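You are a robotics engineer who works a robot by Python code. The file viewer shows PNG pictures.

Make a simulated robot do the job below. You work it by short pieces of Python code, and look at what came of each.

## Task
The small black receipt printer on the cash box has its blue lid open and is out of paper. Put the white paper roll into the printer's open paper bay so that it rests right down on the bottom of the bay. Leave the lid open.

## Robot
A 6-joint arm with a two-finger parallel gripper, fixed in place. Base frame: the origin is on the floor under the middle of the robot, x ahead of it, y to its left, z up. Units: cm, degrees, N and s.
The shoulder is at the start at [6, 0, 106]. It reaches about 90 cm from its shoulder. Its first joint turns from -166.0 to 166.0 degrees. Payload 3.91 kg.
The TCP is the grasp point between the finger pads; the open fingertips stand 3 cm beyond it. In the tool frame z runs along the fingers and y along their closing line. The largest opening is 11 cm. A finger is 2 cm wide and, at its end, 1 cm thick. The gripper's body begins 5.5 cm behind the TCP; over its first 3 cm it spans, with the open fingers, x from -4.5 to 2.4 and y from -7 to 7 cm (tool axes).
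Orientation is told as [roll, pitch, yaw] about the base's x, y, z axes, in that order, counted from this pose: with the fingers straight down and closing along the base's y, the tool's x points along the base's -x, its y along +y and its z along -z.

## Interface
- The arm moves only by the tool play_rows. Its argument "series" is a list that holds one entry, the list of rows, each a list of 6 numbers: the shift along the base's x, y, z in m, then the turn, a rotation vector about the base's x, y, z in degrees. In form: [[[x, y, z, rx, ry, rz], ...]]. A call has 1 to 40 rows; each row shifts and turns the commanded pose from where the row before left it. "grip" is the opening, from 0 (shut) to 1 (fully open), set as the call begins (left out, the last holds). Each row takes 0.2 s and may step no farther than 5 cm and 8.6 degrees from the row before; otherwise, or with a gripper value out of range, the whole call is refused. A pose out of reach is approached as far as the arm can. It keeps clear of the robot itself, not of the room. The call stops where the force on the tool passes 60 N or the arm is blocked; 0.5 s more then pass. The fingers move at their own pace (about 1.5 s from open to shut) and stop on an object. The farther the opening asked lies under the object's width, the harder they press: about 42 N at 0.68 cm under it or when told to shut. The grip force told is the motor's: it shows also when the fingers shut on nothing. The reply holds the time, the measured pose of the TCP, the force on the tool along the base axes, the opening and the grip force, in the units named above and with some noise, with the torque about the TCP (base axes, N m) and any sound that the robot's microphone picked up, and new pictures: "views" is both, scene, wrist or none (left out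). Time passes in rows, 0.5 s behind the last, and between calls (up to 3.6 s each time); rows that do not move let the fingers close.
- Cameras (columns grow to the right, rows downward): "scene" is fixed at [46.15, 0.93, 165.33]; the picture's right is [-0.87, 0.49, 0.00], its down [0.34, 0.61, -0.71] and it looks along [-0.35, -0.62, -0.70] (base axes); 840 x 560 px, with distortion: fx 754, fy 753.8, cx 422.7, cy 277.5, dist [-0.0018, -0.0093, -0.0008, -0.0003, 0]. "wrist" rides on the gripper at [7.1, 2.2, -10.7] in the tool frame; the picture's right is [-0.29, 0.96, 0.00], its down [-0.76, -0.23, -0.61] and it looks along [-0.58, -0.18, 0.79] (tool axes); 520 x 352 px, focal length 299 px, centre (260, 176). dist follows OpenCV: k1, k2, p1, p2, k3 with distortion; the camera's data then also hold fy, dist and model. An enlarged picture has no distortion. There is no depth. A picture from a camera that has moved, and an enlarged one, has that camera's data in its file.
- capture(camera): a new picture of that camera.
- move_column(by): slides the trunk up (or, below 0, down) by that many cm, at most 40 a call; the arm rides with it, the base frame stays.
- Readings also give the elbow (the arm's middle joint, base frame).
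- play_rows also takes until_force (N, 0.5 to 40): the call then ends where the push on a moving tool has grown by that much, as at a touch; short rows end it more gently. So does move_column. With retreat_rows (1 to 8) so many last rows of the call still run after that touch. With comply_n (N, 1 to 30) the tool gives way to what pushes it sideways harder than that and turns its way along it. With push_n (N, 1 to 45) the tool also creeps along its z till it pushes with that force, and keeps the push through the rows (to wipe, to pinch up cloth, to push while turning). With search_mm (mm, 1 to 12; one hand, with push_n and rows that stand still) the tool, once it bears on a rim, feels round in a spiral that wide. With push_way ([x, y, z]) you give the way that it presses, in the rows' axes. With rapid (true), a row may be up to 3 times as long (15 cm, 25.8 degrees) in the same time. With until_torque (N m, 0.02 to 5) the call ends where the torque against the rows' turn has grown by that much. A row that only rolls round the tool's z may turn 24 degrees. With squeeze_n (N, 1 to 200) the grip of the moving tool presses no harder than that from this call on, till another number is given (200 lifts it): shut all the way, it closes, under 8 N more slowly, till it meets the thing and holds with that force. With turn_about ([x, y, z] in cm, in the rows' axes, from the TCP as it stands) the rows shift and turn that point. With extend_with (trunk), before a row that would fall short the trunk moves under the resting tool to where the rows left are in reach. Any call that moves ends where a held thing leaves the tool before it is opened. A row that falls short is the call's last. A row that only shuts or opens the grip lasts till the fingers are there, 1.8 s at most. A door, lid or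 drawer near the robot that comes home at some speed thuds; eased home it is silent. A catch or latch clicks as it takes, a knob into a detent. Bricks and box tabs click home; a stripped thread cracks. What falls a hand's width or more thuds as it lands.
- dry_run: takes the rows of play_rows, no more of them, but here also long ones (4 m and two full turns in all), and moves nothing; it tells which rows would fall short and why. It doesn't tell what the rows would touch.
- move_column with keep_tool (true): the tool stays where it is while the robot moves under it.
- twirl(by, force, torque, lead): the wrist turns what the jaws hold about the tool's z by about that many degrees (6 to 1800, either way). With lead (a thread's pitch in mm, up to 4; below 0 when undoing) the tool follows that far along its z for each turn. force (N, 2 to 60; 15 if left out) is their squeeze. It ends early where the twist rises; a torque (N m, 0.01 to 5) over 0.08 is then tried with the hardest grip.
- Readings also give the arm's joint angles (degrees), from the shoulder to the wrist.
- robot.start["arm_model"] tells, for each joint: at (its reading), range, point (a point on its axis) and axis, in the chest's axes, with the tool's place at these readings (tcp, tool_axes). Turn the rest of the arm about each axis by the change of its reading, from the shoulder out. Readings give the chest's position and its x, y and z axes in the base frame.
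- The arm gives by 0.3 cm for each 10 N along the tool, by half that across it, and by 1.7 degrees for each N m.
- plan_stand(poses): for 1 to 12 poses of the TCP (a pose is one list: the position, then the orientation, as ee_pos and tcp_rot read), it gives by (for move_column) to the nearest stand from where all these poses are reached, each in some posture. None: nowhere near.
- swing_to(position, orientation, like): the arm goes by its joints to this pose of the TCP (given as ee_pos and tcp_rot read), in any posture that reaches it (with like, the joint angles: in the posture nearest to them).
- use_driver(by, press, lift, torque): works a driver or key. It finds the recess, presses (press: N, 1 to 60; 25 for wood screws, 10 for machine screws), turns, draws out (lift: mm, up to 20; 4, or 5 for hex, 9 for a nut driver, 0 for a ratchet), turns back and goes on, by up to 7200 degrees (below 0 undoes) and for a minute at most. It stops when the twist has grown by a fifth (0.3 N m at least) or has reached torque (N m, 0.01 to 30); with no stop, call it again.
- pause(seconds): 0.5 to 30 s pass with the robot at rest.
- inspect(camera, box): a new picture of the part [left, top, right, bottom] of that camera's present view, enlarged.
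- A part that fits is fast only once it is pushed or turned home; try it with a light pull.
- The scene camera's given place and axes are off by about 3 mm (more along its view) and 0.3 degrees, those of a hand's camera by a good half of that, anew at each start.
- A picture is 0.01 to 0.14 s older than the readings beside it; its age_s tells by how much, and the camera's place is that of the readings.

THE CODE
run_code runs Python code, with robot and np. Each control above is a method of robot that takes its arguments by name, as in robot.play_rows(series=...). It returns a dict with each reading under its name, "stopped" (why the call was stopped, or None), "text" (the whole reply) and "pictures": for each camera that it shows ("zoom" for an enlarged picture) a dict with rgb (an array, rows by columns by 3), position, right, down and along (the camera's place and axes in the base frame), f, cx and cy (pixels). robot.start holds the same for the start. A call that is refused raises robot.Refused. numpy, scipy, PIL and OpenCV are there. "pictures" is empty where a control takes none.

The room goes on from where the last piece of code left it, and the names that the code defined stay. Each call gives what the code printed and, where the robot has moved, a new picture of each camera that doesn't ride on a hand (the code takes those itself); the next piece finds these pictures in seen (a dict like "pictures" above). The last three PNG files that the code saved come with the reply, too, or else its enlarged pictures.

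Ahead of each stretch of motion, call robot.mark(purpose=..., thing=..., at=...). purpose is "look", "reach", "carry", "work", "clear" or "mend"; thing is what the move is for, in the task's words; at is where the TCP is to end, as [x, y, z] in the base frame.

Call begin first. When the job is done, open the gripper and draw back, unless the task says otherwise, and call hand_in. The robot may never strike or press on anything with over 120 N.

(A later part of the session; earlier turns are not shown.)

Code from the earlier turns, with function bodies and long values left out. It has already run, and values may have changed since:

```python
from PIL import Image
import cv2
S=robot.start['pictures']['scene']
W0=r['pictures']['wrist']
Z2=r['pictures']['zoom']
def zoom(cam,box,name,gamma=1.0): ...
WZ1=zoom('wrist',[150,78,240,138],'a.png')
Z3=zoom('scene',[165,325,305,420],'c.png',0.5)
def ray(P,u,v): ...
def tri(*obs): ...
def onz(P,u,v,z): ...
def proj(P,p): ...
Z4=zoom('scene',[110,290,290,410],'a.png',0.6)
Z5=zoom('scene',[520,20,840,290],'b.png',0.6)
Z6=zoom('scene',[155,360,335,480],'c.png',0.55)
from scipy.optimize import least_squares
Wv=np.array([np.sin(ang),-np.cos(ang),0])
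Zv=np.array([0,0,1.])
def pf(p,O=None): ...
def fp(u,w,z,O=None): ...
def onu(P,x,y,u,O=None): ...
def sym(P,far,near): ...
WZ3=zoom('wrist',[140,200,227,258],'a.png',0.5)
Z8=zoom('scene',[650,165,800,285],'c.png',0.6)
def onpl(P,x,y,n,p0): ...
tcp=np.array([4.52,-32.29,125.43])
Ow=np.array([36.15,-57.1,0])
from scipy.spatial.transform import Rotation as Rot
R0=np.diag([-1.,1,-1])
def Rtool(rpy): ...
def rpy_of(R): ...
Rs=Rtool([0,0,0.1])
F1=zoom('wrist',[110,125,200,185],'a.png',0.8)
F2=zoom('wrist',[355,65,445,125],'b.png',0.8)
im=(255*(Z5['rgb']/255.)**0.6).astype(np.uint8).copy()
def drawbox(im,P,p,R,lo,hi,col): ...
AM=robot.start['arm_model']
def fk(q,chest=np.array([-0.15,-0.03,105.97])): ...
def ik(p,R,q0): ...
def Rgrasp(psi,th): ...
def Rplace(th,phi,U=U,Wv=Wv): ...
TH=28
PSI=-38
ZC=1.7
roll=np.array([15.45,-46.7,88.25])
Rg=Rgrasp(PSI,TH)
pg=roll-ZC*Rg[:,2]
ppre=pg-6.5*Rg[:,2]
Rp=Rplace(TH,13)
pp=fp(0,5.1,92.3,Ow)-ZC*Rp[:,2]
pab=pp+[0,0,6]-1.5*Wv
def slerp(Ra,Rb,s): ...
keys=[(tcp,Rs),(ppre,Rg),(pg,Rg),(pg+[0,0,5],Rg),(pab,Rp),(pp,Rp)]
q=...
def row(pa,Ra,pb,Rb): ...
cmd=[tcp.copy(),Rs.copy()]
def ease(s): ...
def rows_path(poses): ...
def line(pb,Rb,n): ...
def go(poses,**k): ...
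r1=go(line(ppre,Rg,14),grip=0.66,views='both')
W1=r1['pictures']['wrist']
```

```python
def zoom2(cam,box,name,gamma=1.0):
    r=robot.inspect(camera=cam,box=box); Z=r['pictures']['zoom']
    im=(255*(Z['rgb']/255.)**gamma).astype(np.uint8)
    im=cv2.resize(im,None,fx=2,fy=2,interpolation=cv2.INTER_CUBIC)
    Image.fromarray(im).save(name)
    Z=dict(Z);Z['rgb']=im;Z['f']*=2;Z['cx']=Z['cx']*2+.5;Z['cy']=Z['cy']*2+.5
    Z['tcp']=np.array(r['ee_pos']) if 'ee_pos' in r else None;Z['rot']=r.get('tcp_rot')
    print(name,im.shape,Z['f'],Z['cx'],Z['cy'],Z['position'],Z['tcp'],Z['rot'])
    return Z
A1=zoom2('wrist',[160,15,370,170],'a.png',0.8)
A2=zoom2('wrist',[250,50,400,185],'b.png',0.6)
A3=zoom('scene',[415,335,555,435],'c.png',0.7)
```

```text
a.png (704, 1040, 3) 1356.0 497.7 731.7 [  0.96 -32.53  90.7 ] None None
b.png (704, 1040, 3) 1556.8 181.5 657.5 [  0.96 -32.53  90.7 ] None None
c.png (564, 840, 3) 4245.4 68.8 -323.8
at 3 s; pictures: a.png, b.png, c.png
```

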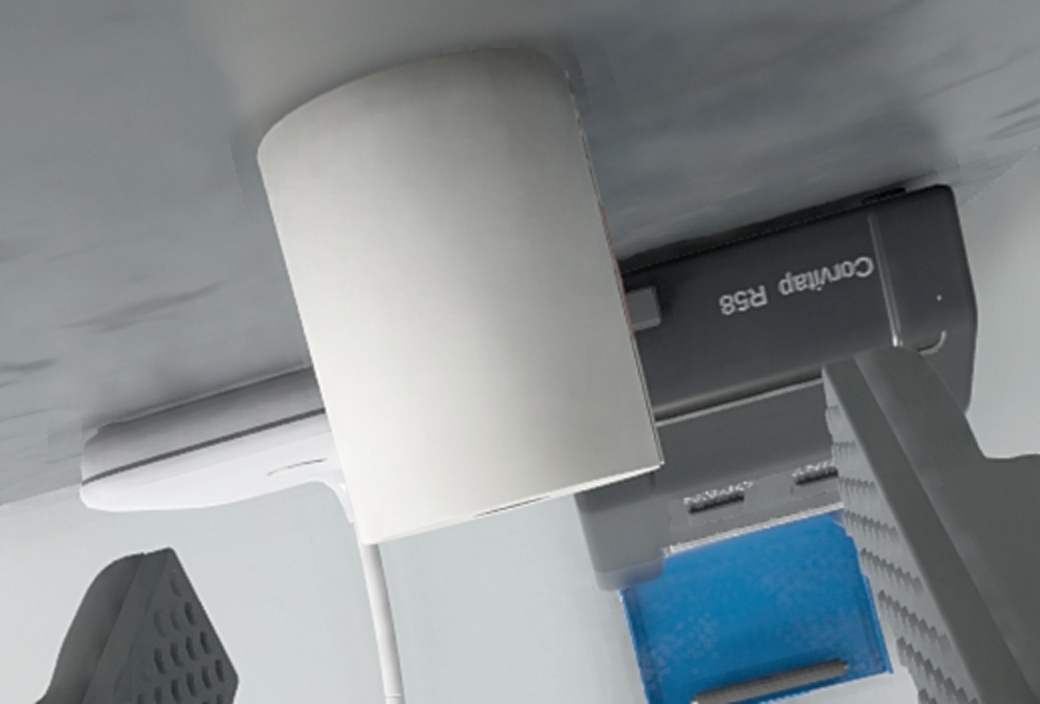

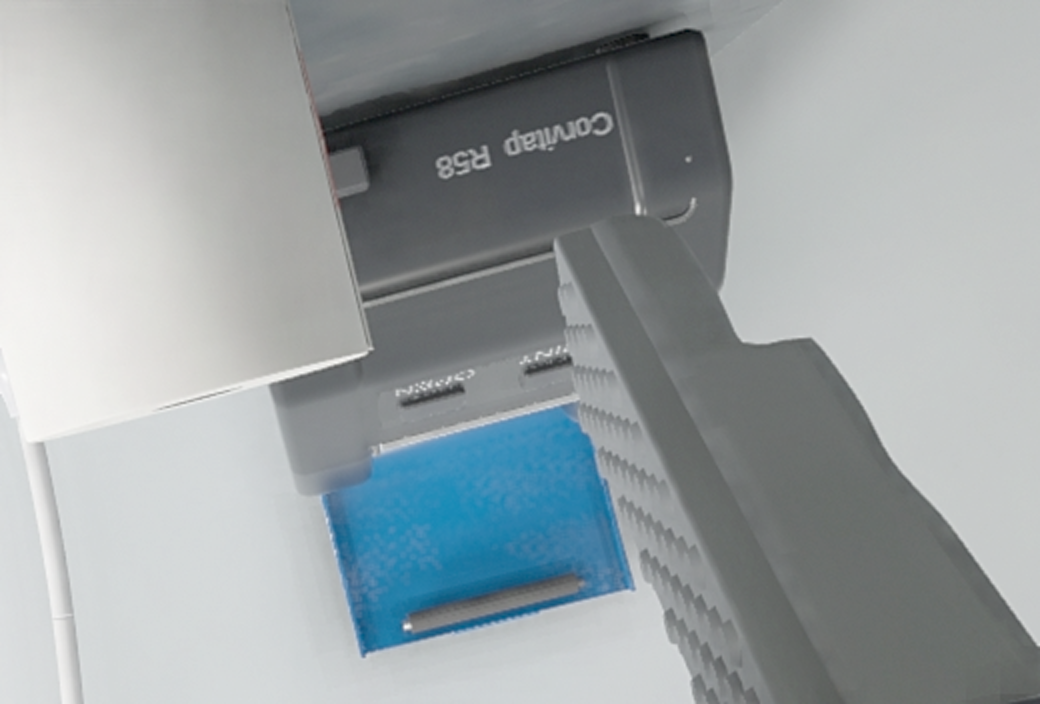

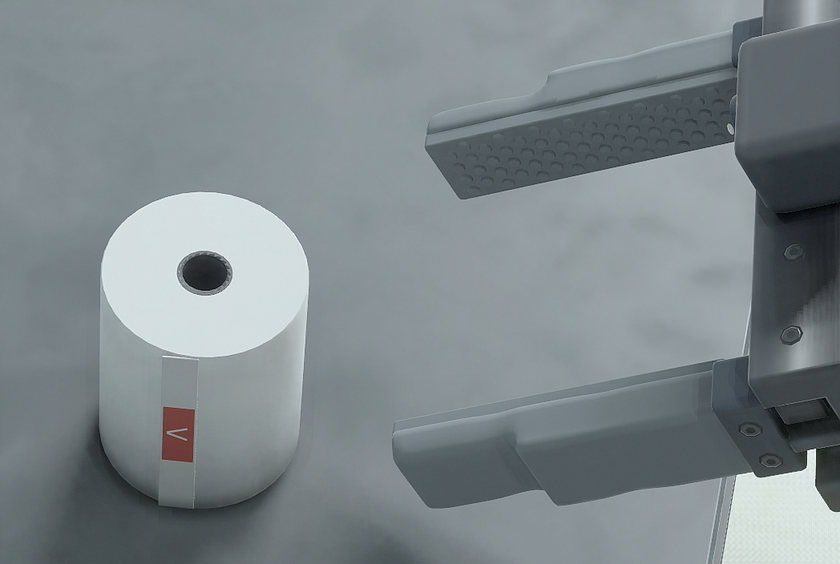

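```python
pose1=(np.array(r1['ee_pos']),Rtool(r1['tcp_rot']));pose0=(tcp,Rs)
for P,(p,R) in [(W0,pose0),(W1,pose1),(A1,pose1)]: print(R.T@(P['position']-p))
def adj(P,x,kind):
    B=np.c_[P['right'],P['down'],P['along']];d=x[:6] if kind=='w' else x[6:12]
    B2=B@Rot.from_rotvec(np.radians(d[3:])).as_matrix()
    Q=dict(P);Q.update(position=P['position']+B@d[:3],right=B2[:,0],down=B2[:,1],along=B2[:,2]);return Q
pads=[(F1,'w',pose0,10.99,1,-1,(268,114)),(F2,'w',pose0,10.99,1,1,(96,118)),(F2,'w',pose0,10.99,-1,1,(112,337)),
(A1,'w',pose1,7.31,1,-1,(172,547)),(A1,'w',pose1,7.31,-1,-1,(240,680)),(A1,'w',pose1,7.31,1,1,(822,365)),
(A3,'s',pose1,7.31,-1,-1,(424,147)),(A3,'s',pose1,7.31,1,-1,(462,199)),(A3,'s',pose1,7.31,-1,1,(392,421)),
(Z5,'s',pose0,10.99,-1,-1,(330,368)),(Z5,'s',pose0,10.99,1,-1,(362,354)),(Z8,'s',pose0,10.99,-1,1,(253,493))]
pts={'rolltop':[(Z2,'s',(402.5,188)),(WZ1,'w',(252,220)),(A1,'w',(512,506))],
'tearfar':[(Z3,'s',(581,217)),(WZ3,'w',(200,105))],'tearnear':[(Z3,'s',(468,447)),(WZ3,'w',(367,157))],
'open':[(Z3,'s',(663,311)),(WZ3,'w',(263,61))],'print':[(Z3,'s',(606,435)),(WZ3,'w',(352,92))],
'rollerfar':[(Z4,'s',(304,105)),(A2,'w',(405,626))],'rollernear':[(Z4,'s',(190,284)),(A2,'w',(585,581))],
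'lidfar':[(Z4,'s',(319,39)),(A2,'w',(362,657))],'lidnear':[(Z4,'s',(143,316)),(A2,'w',(635,589))],
'dot':[(Z6,'s',(677,400)),(A2,'w',(688,159))],
'cornerA':[(S,'s',(291,246)),(W0,'w',(41,174))]}
def solveBA():
    names=list(pts)
    x0=np.r_[np.zeros(12),1,2.8,0,np.concatenate([tri(*[(P,*uv) for P,k,uv in pts[n]])[0] for n in names])]
    def res(x):
        o=list(x[:3]/.2)+list(x[3:6]/.18)+list(x[6:9]/np.array([.3,.3,.5]))+list(x[9:12]/.3)+[(x[12]-1)/.1,(x[13]-2.9)/.3,x[14]/.1]
        def e(P,k,X,uv,s=.06):
            Q=adj(P,x,k);D=np.linalg.norm(X-Q['position'])
            return list((proj(Q,X)-uv)*D/P['f']/np.hypot(s,D*(.0015 if k=='w' else .0003)+D/P['f']*.7))
        for P,k,(p,R),op,sx,sy,uv in pads: o+=e(P,k,p+R@np.array([sx*x[12],sy*(op/2+x[14]),x[13]]),uv,.07)
        for i,n in enumerate(names):
            for P,k,uv in pts[n]: o+=e(P,k,x[15+3*i:18+3*i],uv,.03)
        return np.array(o)
    r=least_squares(res,x0);x=r.x
    print('w',x[:6],'s',x[6:12],'pad',x[12:15],'cost',r.cost);print(r.fun[15:].round(1))
    return x,{n:x[15+3*i:18+3*i] for i,n in enumerate(names)}
X,PT=solveBA()
for n,p in PT.items(): print(n,p,pf(p,Ow))
a1=adj(A1,X,'w');c=PT['rolltop']
for uv in [(258,158),(362,543),(566,72),(655,465)]:
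    o,d=ray(a1,*uv);n=np.cross(d,Zv);n/=np.linalg.norm(n);print('sil',(o-c)@n)
for uv in [(330,90),(410,60),(490,48)]:
    o,d=ray(a1,*uv);ts=np.linspace(10,25,3000);Pp=o+ts[:,None]*d;rr=np.linalg.norm((Pp-c)[:,:2],axis=1);print('bottom z',Pp[np.argmax(rr<2.25)])
```

```text
[  7.06   2.43 -10.65]
[  7.32   2.33 -10.67]
[  7.32   2.33 -10.67]
w [-0.21 -0.06 -0.01  0.18 -0.27 -0.17] s [-0.06  0.09  0.21 -0.14  0.11  0.07] pad [0.99 2.97 0.08] cost 25.54514273165337
[-2.  -1.  -1.6 -1.4 -1.5 -2.1  1.8  1.6  1.8  1.7  1.6  2.   0.  -0.3
 -0.4  0.2  0.6  0.3 -1.3 -0.4  0.4 -0.4  0.3  0.4 -0.3  0.5 -0.9 -1.
  0.3  0.3  0.1  0.2 -0.4  0.4  0.2  0.4 -0.7  0.7  0.1  0.2 -0.3  0.3
  0.   0.  -0.1  0.1  0.1 -0.3  0.4 -0.5 -0.   0.1 -0.1  0.1  0.1 -0.3
  0.5 -0.6  0.  -0.1  0.2 -0.2 -0.  -0.3  0.3 -0.3 -0.2 -0.5  0.6 -0.5]
rolltop [ 15.3  -47.38  90.21] [ -6.92 -21.94  90.21]
tearfar [ 34.28 -60.04  92.46] [-3.43  0.61 92.46]
tearnear [ 38.35 -55.63  92.46] [ 2.56  0.63 92.46]
open [ 33.59 -57.49  91.73] [-2.02 -1.62 91.73]
print [ 35.76 -55.1   91.77] [ 1.21 -1.64 91.77]
rollerfar [ 41.61 -67.07  98.78] [-3.66 10.76 98.78]
rollernear [ 45.78 -62.52  98.82] [ 2.51 10.76 98.82]
lidfar [ 40.65 -68.44  99.5 ] [-5.32 10.98 99.5 ]
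lidnear [ 47.03 -61.45  99.5 ] [ 4.14 10.96 99.5 ]
dot [ 34.18 -49.83  87.6 ] [ 4.02 -6.36 87.6 ]
cornerA [ 20.58 -86.34  84.88] [-32.08   8.27  84.88]
sil 2.3091020998615024
sil 2.3291689197851335
sil -2.271855639213602
sil -2.190706902008657
bottom z [ 13.19 -46.6   84.47]
bottom z [ 13.83 -45.68  84.45]
bottom z [ 14.81 -45.18  84.47]
at 3 s; pictures: none, as the robot has not moved
```

```python
for P,(p,R) in [(W0,pose0),(W1,pose1)]:
    print((R.T@np.c_[P['right'],P['down'],P['along']]).T.round(4).tolist())
Bm=(pose0[1].T@np.c_[W0['right'],W0['down'],W0['along']]+pose1[1].T@np.c_[W1['right'],W1['down'],W1['along']])/2
uu,_,vv=np.linalg.svd(Bm);Bm=uu@vv
def tool_from_cam(P,cm=np.array([7.1,2.2,-10.7])):
    R=np.c_[P['right'],P['down'],P['along']]@Bm.T
    return P['position']-R@cm,R
for P,q in [(W0,robot.start['joint angles']),(W1,r1['joint angles'])]:
    p,R=tool_from_cam(P);print(p,rpy_of(R),fk(q)[0],rpy_of(fk(q)[1]))
rr=robot.capture(camera='wrist');print(rr['text'],rr['pictures']['wrist']['position'])
pads_old=pads
pads=[(P,k,tool_from_cam(W0 if ps is pose0 else W1),*rest) for P,k,ps,*rest in pads_old]
X,PT=solveBA()
for n,p in PT.items(): print(n,p,pf(p,Ow))
a1=adj(A1,X,'w');c=PT['rolltop']
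for uv in [(258,158),(362,543),(566,72),(655,465)]:
    o,d=ray(a1,*uv);n=np.cross(d,Zv);n/=np.linalg.norm(n);print('sil',(o-c)@n)
for uv in [(330,90),(410,60),(490,48)]:
    o,d=ray(a1,*uv);ts=np.linspace(10,25,3000);Pp=o+ts[:,None]*d;rr=np.linalg.norm((Pp-c)[:,:2],axis=1);print('bottom z',Pp[np.argmax(rr<2.25)])
```

```text
[[-0.2902, 0.957, -0.0013], [-0.7587, -0.2309, -0.6091], [-0.5831, -0.1759, 0.7931]]
[[-0.2916, 0.9565, 0.0031], [-0.7594, -0.2294, -0.6088], [-0.5816, -0.18, 0.7933]]
[  4.57 -32.03 125.38] [ 0.12 -0.05  0.14] [  4.48 -32.2  125.44] [-0.    0.02  0.1 ]
[  9.69 -42.12  91.94] [ -0.04 -61.95 -37.89] [  9.69 -42.23  92.12] [ -0.31 -61.92 -37.58]
taken [  0.96 -32.53  90.7 ]
w [-0.1  -0.15 -0.09  0.16 -0.17 -0.05] s [ 0.02  0.16  0.12 -0.21  0.13  0.08] pad [0.99 2.91 0.06] cost 6.34086302529263
[ 0.3  0.1 -0.4 -0.1 -0.3 -0.8  0.1  0.2  0.3  0.5 -0.1  0.4  0.  -0.1
 -0.3  0.4  0.5  0.  -1.2 -0.2  0.5 -0.2  0.3  0.2 -0.3  0.4 -0.7 -0.7
  0.2  0.3  0.1  0.2 -0.3  0.3  0.2  0.3 -0.6  0.6  0.1  0.1 -0.2  0.2
 -0.  -0.   0.  -0.   0.  -0.2  0.2 -0.3 -0.   0.1 -0.2  0.2  0.1 -0.2
  0.3 -0.4  0.  -0.1  0.1 -0.1 -0.  -0.4  0.4 -0.4 -0.2 -0.5  0.5 -0.5]
rolltop [ 15.3  -47.14  90.15] [ -6.74 -22.1   90.15]
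tearfar [ 34.28 -59.85  92.36] [-3.29  0.48 92.36]
tearnear [ 38.35 -55.43  92.37] [ 2.72  0.49 92.37]
open [ 33.59 -57.29  91.63] [-1.87 -1.76 91.63]
print [ 35.76 -54.89  91.68] [ 1.36 -1.78 91.68]
rollerfar [ 41.62 -66.79  98.76] [-3.45 10.58 98.76]
rollernear [ 45.78 -62.25  98.81] [ 2.71 10.58 98.81]
lidfar [ 40.65 -68.16  99.47] [-5.12 10.79 99.47]
lidnear [ 47.03 -61.18  99.49] [ 4.34 10.78 99.49]
dot [ 34.19 -49.58  87.58] [ 4.22 -6.53 87.58]
cornerA [ 20.55 -86.17  84.7 ] [-31.97   8.14  84.7 ]
sil 2.283456025865383
sil 2.3139215668088235
sil -2.2727967089427987
sil -2.182526242353262
bottom z [ 13.2  -46.34  84.45]
bottom z [ 13.84 -45.43  84.43]
bottom z [ 14.82 -44.94  84.45]
at 3 s; pictures: none, as the robot has not moved
```

```python
roll=np.array([15.3,-47.14,87.32]);ZC=1.95
off=tool_from_cam(W1)[0]-cmd[0]
pg=roll-ZC*Rg[:,2]-off
robot.mark(purpose='reach',thing='white paper roll',at=[float(v) for v in pg])
r2=go(line(pg,Rg,6),views='wrist')
W2=r2['pictures']['wrist'];p,R=tool_from_cam(W2);print('roll in tool',R.T@(roll-p))
B1=zoom2('wrist',[140,20,380,200],'a.png',0.8)
B2=zoom('scene',[400,345,540,445],'b.png',0.7)
```

```text
time_s: 5.6
ee_pos: [14.03, -46.01, 88.46]
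tcp_rot: [0.1, -62.1, -38.1]
ft_force: [0.1, 0.9, 0.6]
ft_torque: [0.0, 0.01, -0.02]
gripper_width: 7.31
finger_force: 0.0
joint angles: [100.1, 52.1, 0.0, 108.0, 106.4, 54.5, -158.4]
elbow: [1.23, -26.55, 130.96]
joints allow a turn about the tool's z of: [330.0, -10.0]
trunk travel left (down, up): [-50.0, 9.0]
chest position: [-0.1, 0.05, 105.95]
chest axes: [[1.0, 0.0, 0.0004], [0.0, 1.0, 0.0007], [-0.0004, -0.0007, 1.0]]
aim [ 14.  -46.2  88.4] [ -0. -62. -38.]
roll in tool [ 0.18 -0.08  1.94]
a.png (704, 1040, 3) 1167.6 520.5 610.7 [  5.3  -36.51  87.16] None None
b.png (564, 840, 3) 4248.8 153.1 -380.7
at 6 s; pictures: scene, a.png, b.png
```

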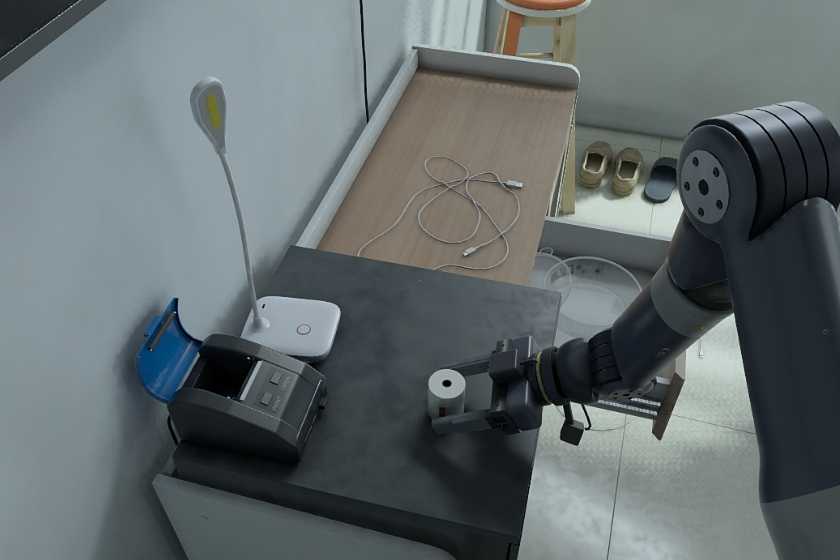

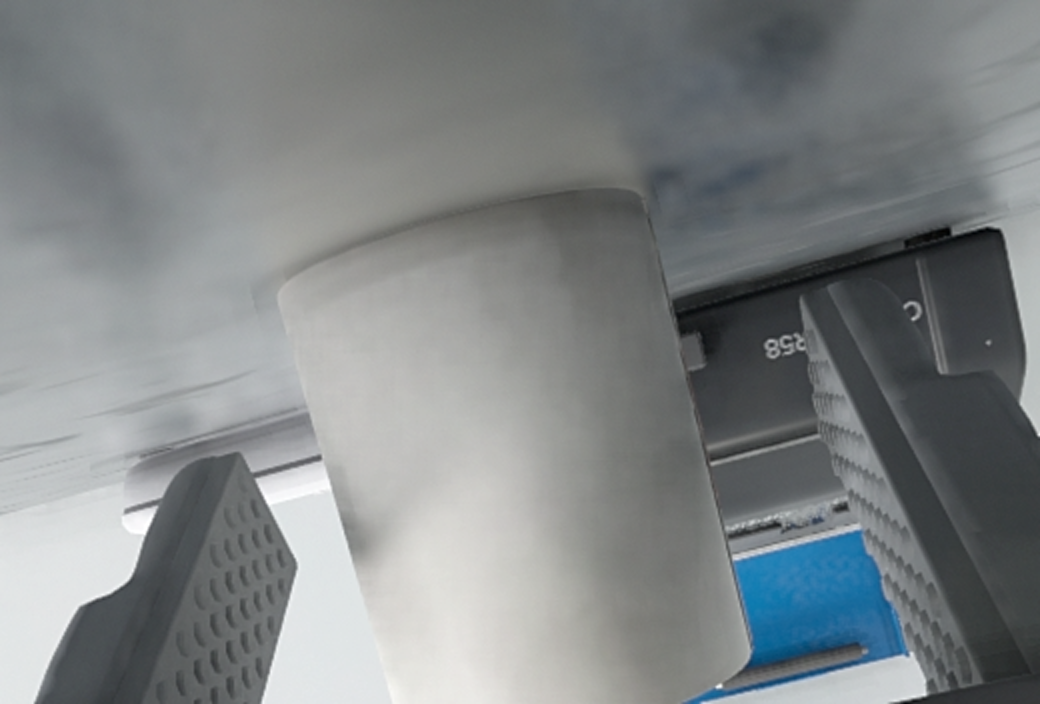

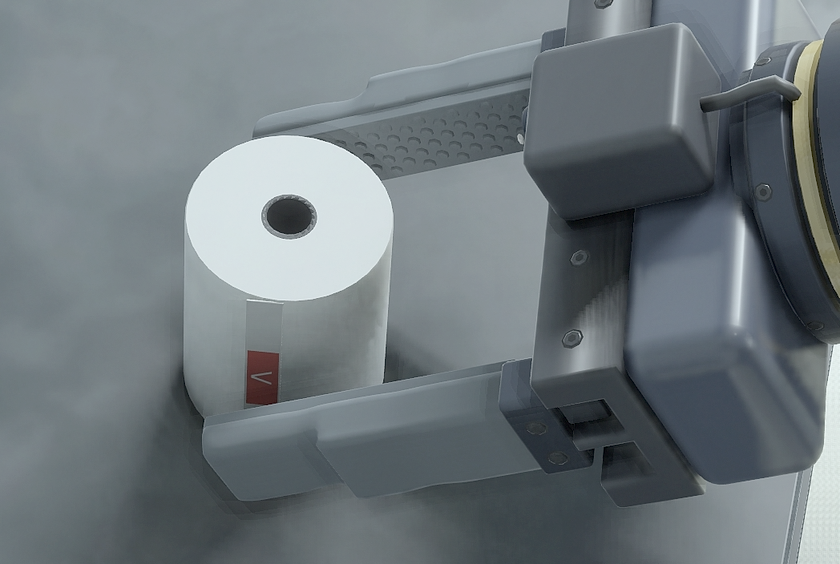

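```python
b1=adj(B1,X,'w')
for uv in [(278,298),(392,700),(646,205),(748,650)]:
    o,d=ray(b1,*uv);n=np.cross(d,Zv);n/=np.linalg.norm(n);print('sil',(o-c)@n)
robot.mark(purpose='reach',thing='white paper roll',at=[float(v) for v in pg])
r3=robot.play_rows(series=[[[0,0,0,0,0,0]]],grip=0,squeeze_n=25,views='wrist');print(r3['text'])
W3=r3['pictures']['wrist']
B3=zoom2('wrist',[140,40,380,240],'a.png',0.8)
B4=zoom('scene',[400,345,540,445],'b.png',0.7)
```

```text
sil 2.2879547492694807
sil 2.3061669832539846
sil -2.2645312532438178
sil -2.200714426999036
time_s: 7.0
ee_pos: [14.05, -45.96, 88.47]
tcp_rot: [0.6, -61.9, -38.5]
ft_force: [-0.1, 0.2, 0.0]
mean force: [0.08, -0.08, 0.08]
ft_torque: [0.0, 0.02, -0.05]
gripper_width: 4.48
finger_force: 22.3
joint angles: [100.1, 52.0, 0.0, 108.1, 106.2, 54.5, -158.0]
elbow: [1.07, -26.49, 130.75]
joints allow a turn about the tool's z of: [330.0, -10.0]
trunk travel left (down, up): [-50.0, 9.0]
chest position: [-0.1, 0.04, 105.95]
chest axes: [[1.0, 0.0, 0.0004], [0.0, 1.0, 0.0007], [-0.0004, -0.0007, 1.0]]
a.png (704, 1040, 3) 1051.0 520.5 479.3 [  5.23 -36.36  87.18] None None
b.png (564, 840, 3) 4248.8 153.1 -380.7
at 7 s; pictures: scene, a.png, b.png
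```

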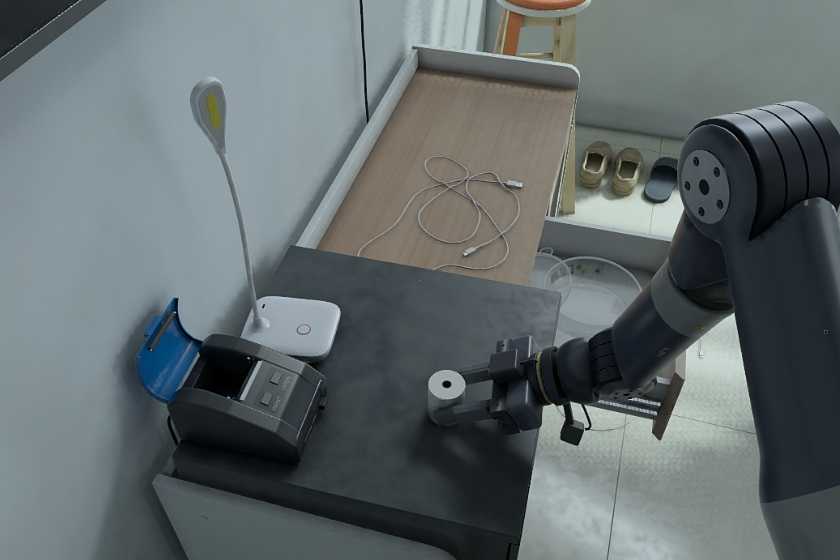

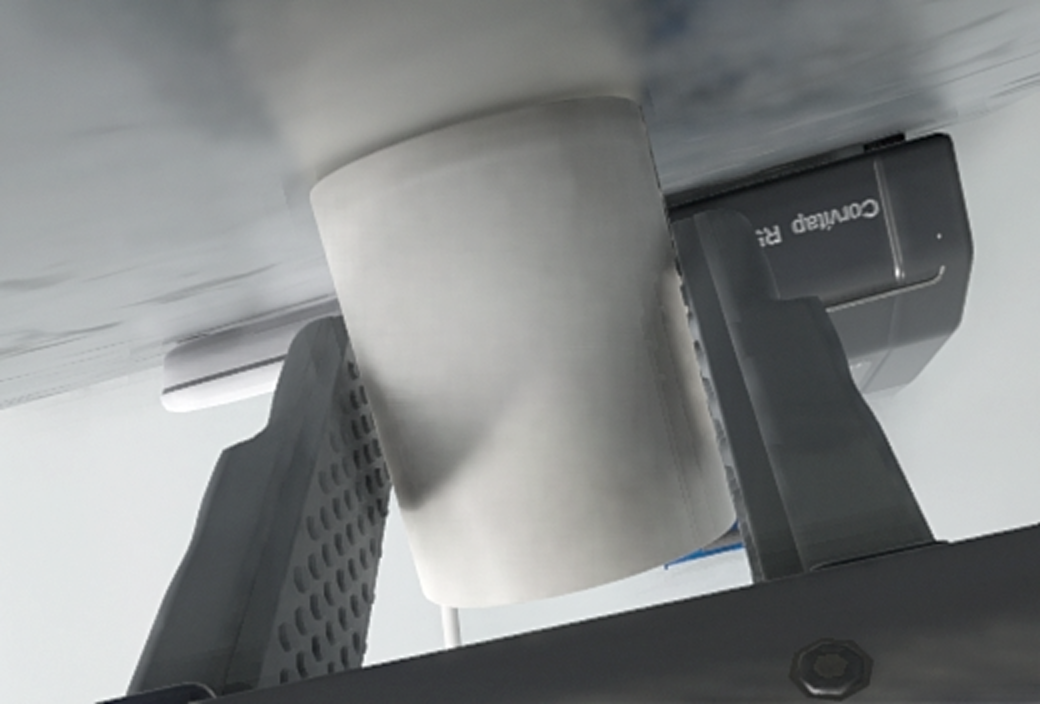

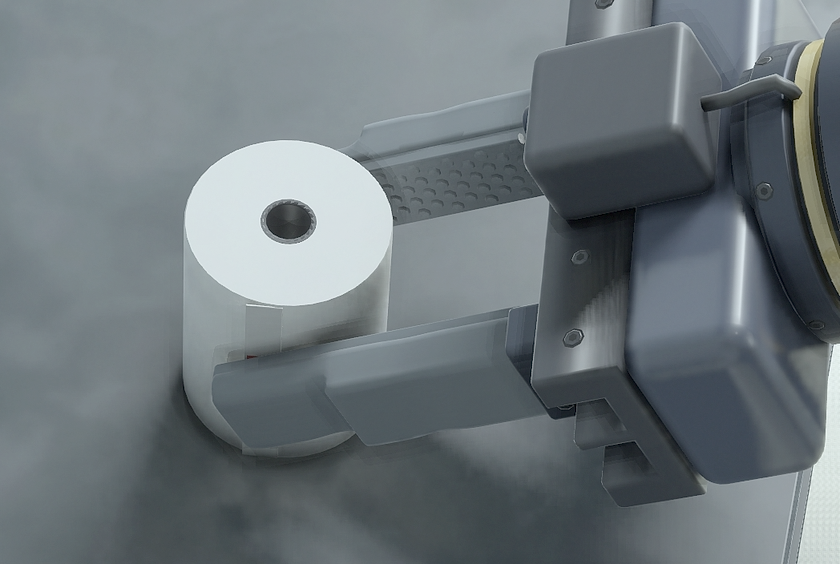

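```python
Op=(PT['tearfar']+PT['tearnear'])/2;Op[2]=0
dd=(PT['tearnear']-PT['tearfar'])+(PT['lidnear']-PT['lidfar'])+(PT['rollernear']-PT['rollerfar']);ang=np.arctan2(dd[1],dd[0]);print(Op,np.degrees(ang))
U=np.array([np.cos(ang),np.sin(ang),0]);Wv=np.array([np.sin(ang),-np.cos(ang),0]);Os=Op
z3=adj(Z3,X,'s');z6=adj(Z6,X,'s')
print('bottom',pf(onz(z6,122,371,84.65)),pf(onz(z6,668,482,84.65)))
for n,p in dict(rear_top_in=(262,200),rear_top_out=(213,187),floor_rear=(303,316),floor_fwd=(462,350),front_top=(531,226),front_top2=(547,212),side_top=(330,128)).items():
    print('  ',n,onu(z3,*p,-3.1))
# roll in tool from the wrist view
def fitroll(P,sil,rim0,rim1,ptool,Rt,x0=None):
    Q=adj(P,X,'w')
    def res(x):
        c=x[:3];a=np.array([-np.cos(x[3])*np.cos(x[4]),np.sin(x[4]),-np.sin(x[3])*np.cos(x[4])]);o_=[]
        for uv in sil:
            o,d=ray(Q,*uv);o=Rt.T@(o-ptool);d=Rt.T@d;n=np.cross(d,a);n/=np.linalg.norm(n);o_.append(abs((o-c)@n)-RR)
        for rim,sg in ((rim0,-1),(rim1,1)):
            e1=np.cross(a,[0,1,0]);e1/=np.linalg.norm(e1);e2=np.cross(a,e1);t=np.linspace(0,2*np.pi,3000)
            C=c+sg*x[5]/2*a+RR*(np.cos(t)[:,None]*e1+np.sin(t)[:,None]*e2)
            for uv in rim:
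                o,d=ray(Q,*uv);o=Rt.T@(o-ptool);d=Rt.T@d
                o_.append(np.linalg.norm(np.cross(C-o,d),axis=1).min())
        return np.array(o_+[(x[5]-5.7)*.2])
    r=least_squares(res,[0.2,0,1.95,np.radians(28),0,5.7],diff_step=None,x_scale=[1,1,1,.3,.3,1],method='trf')
    print('centre',r.x[:3],'theta',np.degrees(r.x[3]),'skew',np.degrees(r.x[4]),'L',r.x[5],r.fun.round(2));return r.x
RR=2.27
p3,R3=tool_from_cam(B3)
xr=fitroll(B3,[(312,205),(340,300),(400,505),(424,590),(641,110),(663,200),(735,515)],[(340,169),(400,142),(470,118),(540,101),(600,96)],[(445,605),(490,608),(560,597),(630,576),(700,549)],p3,R3)
print('in tool from world',R3.T@(roll-p3),R3.T@Zv)
ct=xr[:3]
Rp=Rplace(TH,13,U,Wv)
hover=fp(0,5.0,97.3)
c0=cmd[0]+cmd[1]@ct
def carry(n):
    out=[];P0,P1,P2,P3=c0,c0+[0,0,13],hover-9*Wv+[0,0,5],hover
    for t in np.linspace(0,1,n+1)[1:]:
        s=ease(t);cc=(1-s)**3*P0+3*s*(1-s)**2*P1+3*s*s*(1-s)*P2+s**3*P3
        k=np.clip((t-.05)/.85,0,1);R=slerp(Rg,Rp,ease(k));out.append((cc-R@ct,R))
    return out
path=carry(22)
for p,R in path[::2]+[path[-1]]: print('roll',pf(p+R@ct).round(1),'cam',pf(p+R@np.array([7.1,2.2,-10.7])).round(1),'body',pf(p+R@np.array([0,-5.6,-5.5])).round(1))
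rw=np.array(rows_path(path));print(np.linalg.norm(rw[:,:3],axis=1).max(),np.linalg.norm(rw[:,3:],axis=1).max())
print(robot.dry_run(series=[rw.tolist()])['text'])
im=W3['rgb'].copy();w3=adj(W3,X,'w');ph,Rh=path[-1]
for q in [(-3,0,92.37),(3,0,92.37),(-3.1,7.5,90.8),(3.1,7.5,90.8),(-1.6,-2.2,91.6),(1.6,-2.2,91.6),(-3,10,98.8),(3,10,98.8)]:
    cv2.circle(im,tuple(int(v) for v in proj(w3,p3+R3@Rh.T@(fp(*q)-ph))),3,(255,0,0),-1)
Image.fromarray(im).resize((1040,704)).save('a.png')
```

```text
[ 36.31 -57.64   0.  ] 47.49013296883705
bottom [ 5.28  8.7  84.65] [ 5.23 -6.67 84.65]
   rear_top_in [-3.1   7.52 90.74]
   rear_top_out [-3.1   8.62 90.87]
   floor_rear [-3.1   7.41 86.76]
   floor_fwd [-3.1   3.71 86.62]
   front_top [-3.1   1.27 91.6 ]
   front_top2 [-3.1   0.82 92.19]
   side_top [-3.1   5.37 93.69]
centre [0.12 0.01 1.96] theta 27.196290811311265 skew -0.07842929949248667 L 5.662056698559717 [ 0.01  0.   -0.01 -0.    0.01  0.01 -0.02  0.03  0.01  0.02  0.02  0.01
  0.01  0.02  0.01  0.02  0.   -0.01]
in tool from world [ 0.11 -0.13  2.08] [-0.88  0.01 -0.47]
roll [ -6.5 -22.5  88.4] cam [ -5.4 -37.1  88.1] body [-12.6 -28.5  92. ]
roll [ -6.3 -22.   90.7] cam [ -6.2 -36.7  91.4] body [-12.5 -27.5  95.2]
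roll [ -5.9 -20.9  93.3] cam [ -7.  -35.3  95.4] body [-11.9 -25.3  99.1]
roll [ -5.3 -18.8  95.8] cam [ -7.5 -32.7  99.7] body [-10.6 -21.8 102.8]
roll [ -4.3 -15.8  97.7] cam [ -7.4 -28.8 103.8] body [ -8.7 -17.3 105.9]
roll [ -3.3 -12.1  99.1] cam [ -6.6 -23.7 107.4] body [ -6.1 -12.  108. ]
roll [-2.2 -8.1 99.8] cam [ -5.3 -18.1 110. ] body [ -3.4  -6.5 108.9]
roll [-1.2 -4.1 99.8] cam [ -3.6 -12.4 111.6] body [ -0.7  -1.4 108.7]
roll [-0.6 -0.6 99.3] cam [ -2.   -7.4 112.1] body [  1.5   2.9 107.7]
roll [-0.2  2.2 98.5] cam [ -0.7  -3.5 112. ] body [  3.1   6.1 106.3]
roll [-0.   4.3 97.7] cam [ -0.2  -1.1 111.3] body [  3.6   8.3 105.3]
roll [ 0.   5.  97.3] cam [ -0.2  -0.4 110.9] body [  3.6   9.  104.9]
0.022385021354221747 7.379387574241308
every row is in reach
at 7 s; pictures: scene, a.png
```

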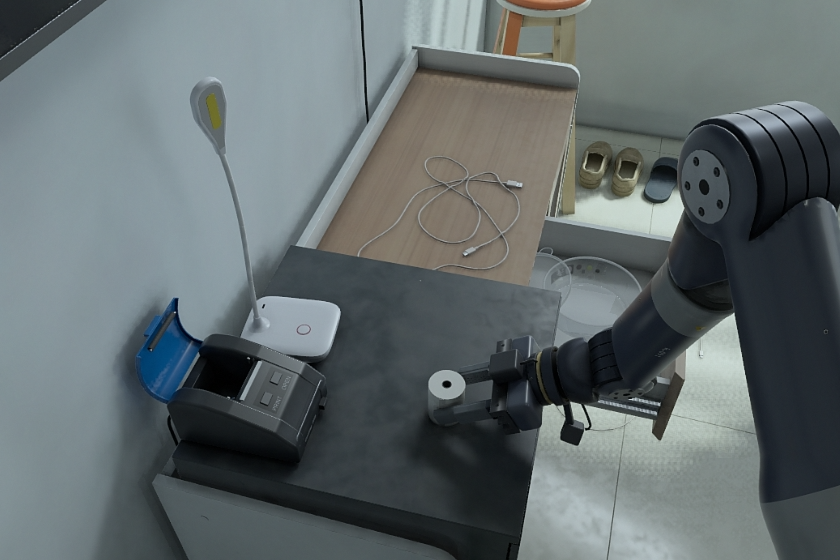

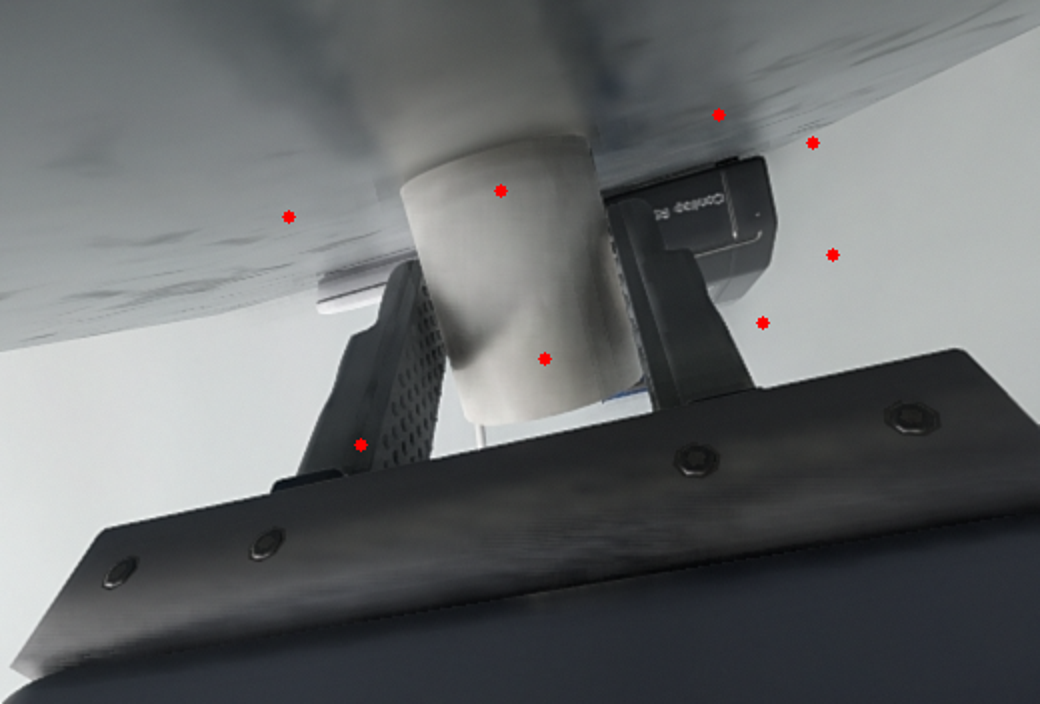

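```python
pfin=fp(0,5.1,91.6)-Rp@ct
robot.mark(purpose='carry',thing='white paper roll',at=[float(v) for v in pfin])
r4=go(path,views='wrist')
W4=r4['pictures']['wrist']
C1=zoom2('wrist',[140,40,380,240],'a.png',0.7)
C2=zoom2('wrist',[290,20,470,190],'b.png',0.6)
C3=zoom('scene',[120,270,350,450],'c.png',0.6)
p4,R4=tool_from_cam(W4);print(pf(p4+R4@ct),rpy_of(R4))
```

```text
time_s: 12.5
ee_pos: [40.4, -59.94, 99.08]
tcp_rot: [-14.9, 27.5, 40.6]
ft_force: [0.0, 0.4, -1.0]
ft_torque: [0.0, 0.02, -0.02]
gripper_width: 4.48
finger_force: 22.7
joint angles: [52.7, 60.8, 0.0, 40.8, -28.8, 63.4, -87.3]
elbow: [24.4, -24.16, 126.39]
joints allow a turn about the tool's z of: [260.0, -80.0]
trunk travel left (down, up): [-50.0, 9.0]
chest position: [0.12, -0.14, 105.95]
chest axes: [[1.0, 0.0, -0.0006], [0.0, 1.0, 0.0008], [0.0006, -0.0008, 1.0]]
aim [ 40.42 -60.02  98.93] [-14.65  27.22  40.67]
a.png (704, 1040, 3) 1051.0 520.5 479.3 [ 35.9  -57.37 110.95] None None
b.png (704, 1040, 3) 1236.4 23.5 646.5 [ 35.9  -57.37 110.95] None None
c.png (564, 840, 3) 2359.4 1007.7 23.2
[ 0.06  4.89 97.35] [-14.66  27.56  40.68]
at 12 s; pictures: scene, a.png, b.png, c.png
```

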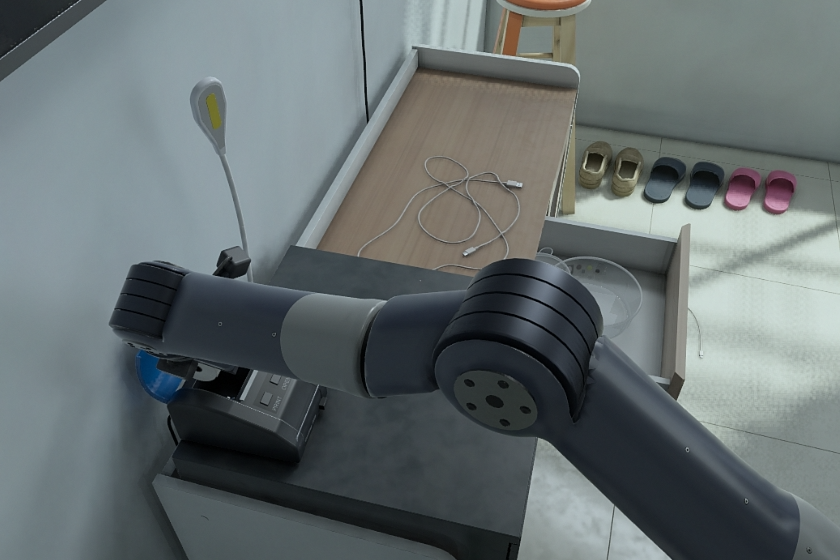

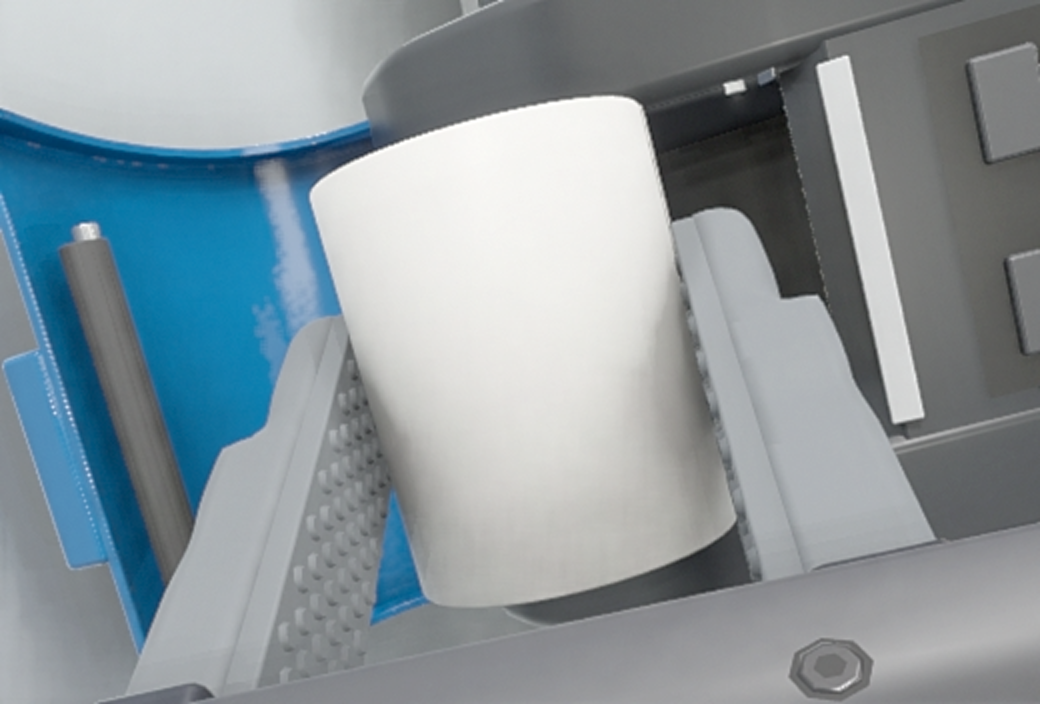

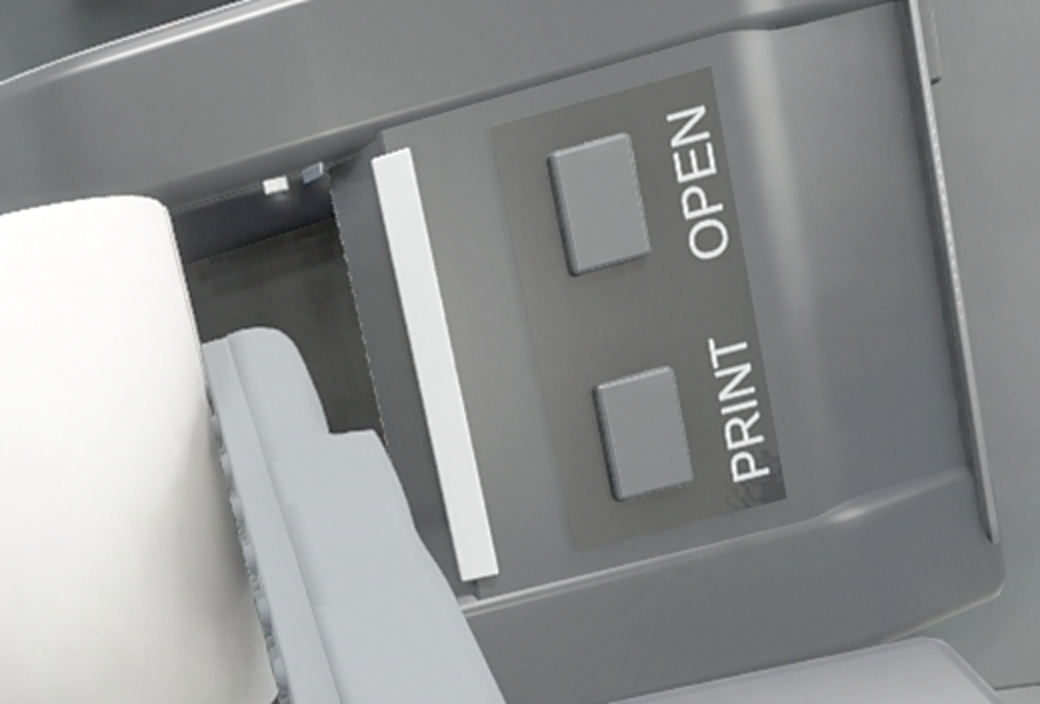

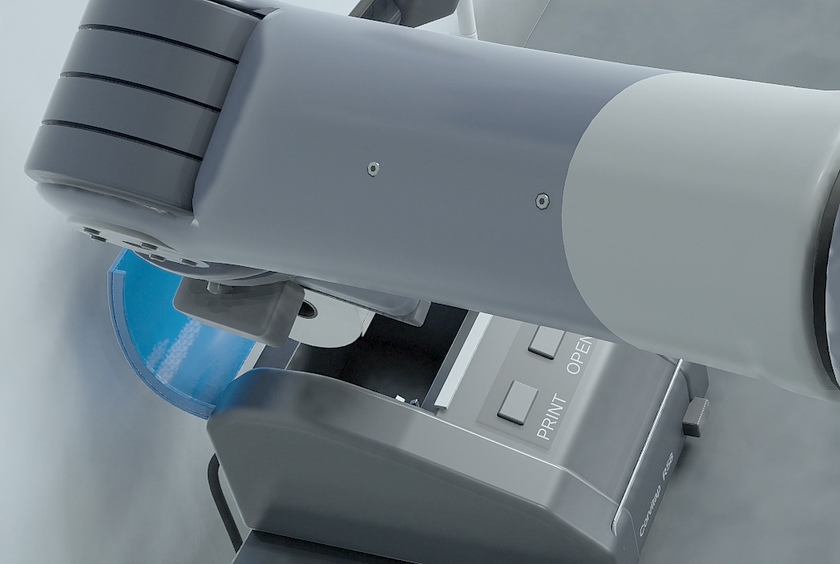

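```python
pts['tearfar'].append((C2,'w',(410,148)));pts['tearnear'].append((C2,'w',(498,574)))
pts['open'].append((C2,'w',(602,201)));pts['print'].append((C2,'w',(646,430)))
pts['rollerfar'].append((C1,'w',(85,226)))
pts['tabfar']=[(Z4,'s',(215,120)),(C1,'w',(2,361))];pts['tabnear']=[(Z4,'s',(157,208)),(C1,'w',(68,569))]
pts['labelfar']=[(Z3,'s',(766,294)),(C2,'w',(711,68)),(WZ3,'w',(243,3))];pts['labelnear']=[(Z3,'s',(663,529)),(C2,'w',(787,498)),(WZ3,'w',(408,61))]
pts['clip']=[(Z3,'s',(499,193)),(C2,'w',(275,183))]
X,PT=solveBA()
for n,p in PT.items(): print(n,p,pf(p))
c2=adj(C2,X,'w');c1=adj(C1,X,'w')
zt_=PT['tearfar'][2]
print('tear',[pf(onz(c2,*p,zt_)) for p in [(410,148),(498,574),(373,158),(462,581)]])
print('front edge',[pf(onz(c2,*p,zt_-.75)) for p in [(331,175),(383,430)]])
print('wall junction far',pf(onz(c2,384,131,zt_-.2)),pf(onz(c2,700,40,zt_-1.3)),'near',pf(onz(c2,480,598,zt_-.2)),pf(onz(c2,800,520,zt_-1.3)))
print('floor edge far',[pf(onz(c2,*p,86.7)) for p in [(190,266),(335,222)]])
print('clip inner',pf(onz(c2,277,193,92.6)),pf(onz(c2,314,181,92.6)))
p4,R4=tool_from_cam(C1)
xr=fitroll(C1,[(312,205),(340,300),(400,505),(424,590),(642,112),(663,200),(735,515)],[(340,166),(400,140),(470,117),(540,101),(600,96)],[(445,605),(490,607),(560,597),(630,576),(700,549)],p4,R4)
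ax=R4@np.array([-np.cos(xr[3]),np.sin(xr[4]),-np.sin(xr[3])]);print('roll now',pf(p4+R4@xr[:3]),'axis',ax@U,np.degrees(ax@Wv),np.degrees(ax[2]))
print('scene check',proj(adj(C3,X,'s'),p4+R4@xr[:3]+ax*2.85))
# finger profile in tool, at x=+1
for n,uv in dict(tipin=(672,222),tipout=(742,218),stepin=(781,298),stepout=(818,296),up=(862,395),top=(935,540)).items():
    print(n,R4.T@(onpl(c1,*uv,R4[:,0],p4+R4[:,0]*1.0)-p4))
```

```text
w [-0.03 -0.19 -0.01  0.1  -0.41  0.09] s [-0.09  0.14 -0.05 -0.19  0.16  0.34] pad [0.99 2.96 0.06] cost 12.30249578970819
[ 0.2  0.2 -0.5 -0.6 -0.2 -1.3 -0.   0.2  0.3  0.5 -0.2  0.1  0.4  0.1
  0.   0.5  1.2  0.1 -1.5  0.2  0.1  0.2  0.1 -0.  -0.   0.2 -0.1 -0.
 -0.1  0.2  0.1  0.4 -0.3  0.6 -0.  -0.2  0.3  0.4 -0.7  0.8 -0.1  0.
  0.2  0.1 -0.6  0.1  0.   0.2  0.3 -0.2 -0.7 -0.5 -0.1  0.6 -0.2 -0.1
  0.4 -0.1  0.1 -0.2 -0.   0.1 -0.2  0.2  0.1 -0.2  0.2 -0.3  0.  -0.1
  0.1 -0.2 -0.  -0.4  0.4 -0.4 -0.1 -0.4  0.5 -0.4 -0.3 -0.5  0.4  0.
 -0.2 -0.3  0.3  0.  -0.5  0.5  0.3 -0.3 -0.6  0.2  0.  -0.3 -0.   0.4
 -0.1 -0.8  0.1 -0.  -0.1  0.1]
rolltop [ 15.35 -47.22  90.13] [ -6.48 -22.49  90.13]
tearfar [ 34.32 -60.13  92.27] [-3.19  0.22 92.27]
tearnear [ 38.41 -55.73  92.26] [ 2.82  0.25 92.26]
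open [ 33.61 -57.62  91.47] [-1.81 -2.   91.47]
print [ 35.78 -55.27  91.46] [ 1.39 -1.99 91.46]
rollerfar [ 41.66 -67.04  98.81] [-3.32 10.3  98.81]
rollernear [ 45.84 -62.52  98.85] [ 2.84 10.32 98.85]
lidfar [ 40.67 -68.43  99.5 ] [-5.01 10.51 99.5 ]
lidnear [ 47.09 -61.45  99.54] [ 4.48 10.52 99.54]
dot [ 34.29 -49.74  87.6 ] [ 4.46 -6.82 87.6 ]
cornerA [ 20.44 -86.55  84.57] [-32.04   7.84  84.57]
tabfar [ 43.82 -66.95  99.55] [-1.79 11.82 99.55]
tabnear [ 45.88 -64.61  99.65] [ 1.33 11.77 99.65]
labelfar [ 31.5  -57.5   90.79] [-3.15 -3.65 90.79]
labelnear [ 35.55 -53.1   90.74] [ 2.83 -3.62 90.74]
clip [ 35.59 -61.43  92.49] [-3.28  2.04 92.49]
tear [array([-3.18,  0.22, 92.27]), array([ 2.82,  0.25, 92.27]), array([-3.21,  0.71, 92.27]), array([ 2.82,  0.75, 92.27])]
front edge [array([-3.3 ,  1.37, 91.52]), array([ 0.47,  1.43, 91.52])]
wall junction far [-3.54  0.51 92.07] [-3.51 -3.54 90.97] near [ 3.15  0.57 92.07] [ 3.12 -3.7  90.97]
floor edge far [array([-3.28,  4.71, 86.7 ]), array([-3.23,  1.94, 86.7 ])]
clip inner [-3.13  2.02 92.6 ] [-3.12  1.5  92.6 ]
centre [0.1  0.02 2.04] theta 27.076321876187755 skew -0.3816614493883769 L 5.675148265731832 [ 0.01  0.   -0.01 -0.    0.01  0.01 -0.02  0.01  0.    0.02  0.01  0.02
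  0.    0.01  0.01  0.02  0.   -0.  ]
roll now [ 0.04  4.9  97.27] axis 0.9997882875324832 0.5649791309364423 -1.150890246148115
scene check [302.33 306.36]
tipin [1.   2.36 2.97]
tipout [1.   3.25 2.51]
stepin [1.   3.32 0.22]
stepout [1.   3.71 0.06]
up [ 1.    3.69 -1.98]
top [ 1.    3.73 -4.15]
at 12 s; pictures: none, as the robot has not moved
```

```python
ct=xr[:3].copy()
now=p4+R4@ct
dR=Rot.from_rotvec(np.radians(0.6)*np.cross(U,Zv)).as_matrix()
print('axis after',np.degrees((dR@ax)[2]))
Rn=dR@cmd[1]
cc0=cmd[0]+cmd[1]@ct
tgt=fp(-0.18,5.28,91.72);d=tgt-now;print(d@U,d@Wv,d[2])
poses=[]
for s in np.linspace(0,1,13)[1:]:
    k=min(1,s*4);R=slerp(cmd[1],Rn,k)
    poses.append((cc0+np.array([d[0]*k,d[1]*k,d[2]*ease(s)])-R@ct,R))
robot.mark(purpose='carry',thing='white paper roll',at=[float(v) for v in poses[-1][0]])
r5=go(poses,until_force=4,views='wrist');print(r5['stopped'])
D1=zoom2('wrist',[140,40,380,240],'a.png',0.7)
D2=zoom('scene',[150,320,290,420],'b.png',0.55)
p5,R5=tool_from_cam(D1);print(pf(p5+R5@ct))
```

```text
axis after -0.5509651334315119
-0.2177137347008733 0.375687583325248 -5.552469840451948
time_s: 15.4
ee_pos: [40.66, -60.4, 93.54]
tcp_rot: [-14.5, 27.0, 40.6]
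ft_force: [-0.2, -0.3, -1.1]
ft_torque: [0.02, 0.01, 0.03]
gripper_width: 4.48
finger_force: 22.1
joint angles: [53.0, 65.6, 0.0, 41.1, -29.5, 59.0, -85.0]
elbow: [25.19, -25.64, 123.73]
joints allow a turn about the tool's z of: [250.0, -80.0]
trunk travel left (down, up): [-50.0, 9.0]
chest position: [0.13, -0.15, 105.95]
chest axes: [[1.0, 0.0, -0.0007], [0.0, 1.0, 0.001], [0.0007, -0.001, 1.0]]
aim [ 40.54 -60.44  93.39] [-14.57  26.63  40.71]
None
a.png (704, 1040, 3) 1051.0 520.5 479.3 [ 35.99 -57.84 105.3 ] None None
b.png (564, 840, 3) 4248.8 1562.6 -240.0
[-0.09  5.25 91.61]
at 15 s; pictures: scene, a.png, b.png
```

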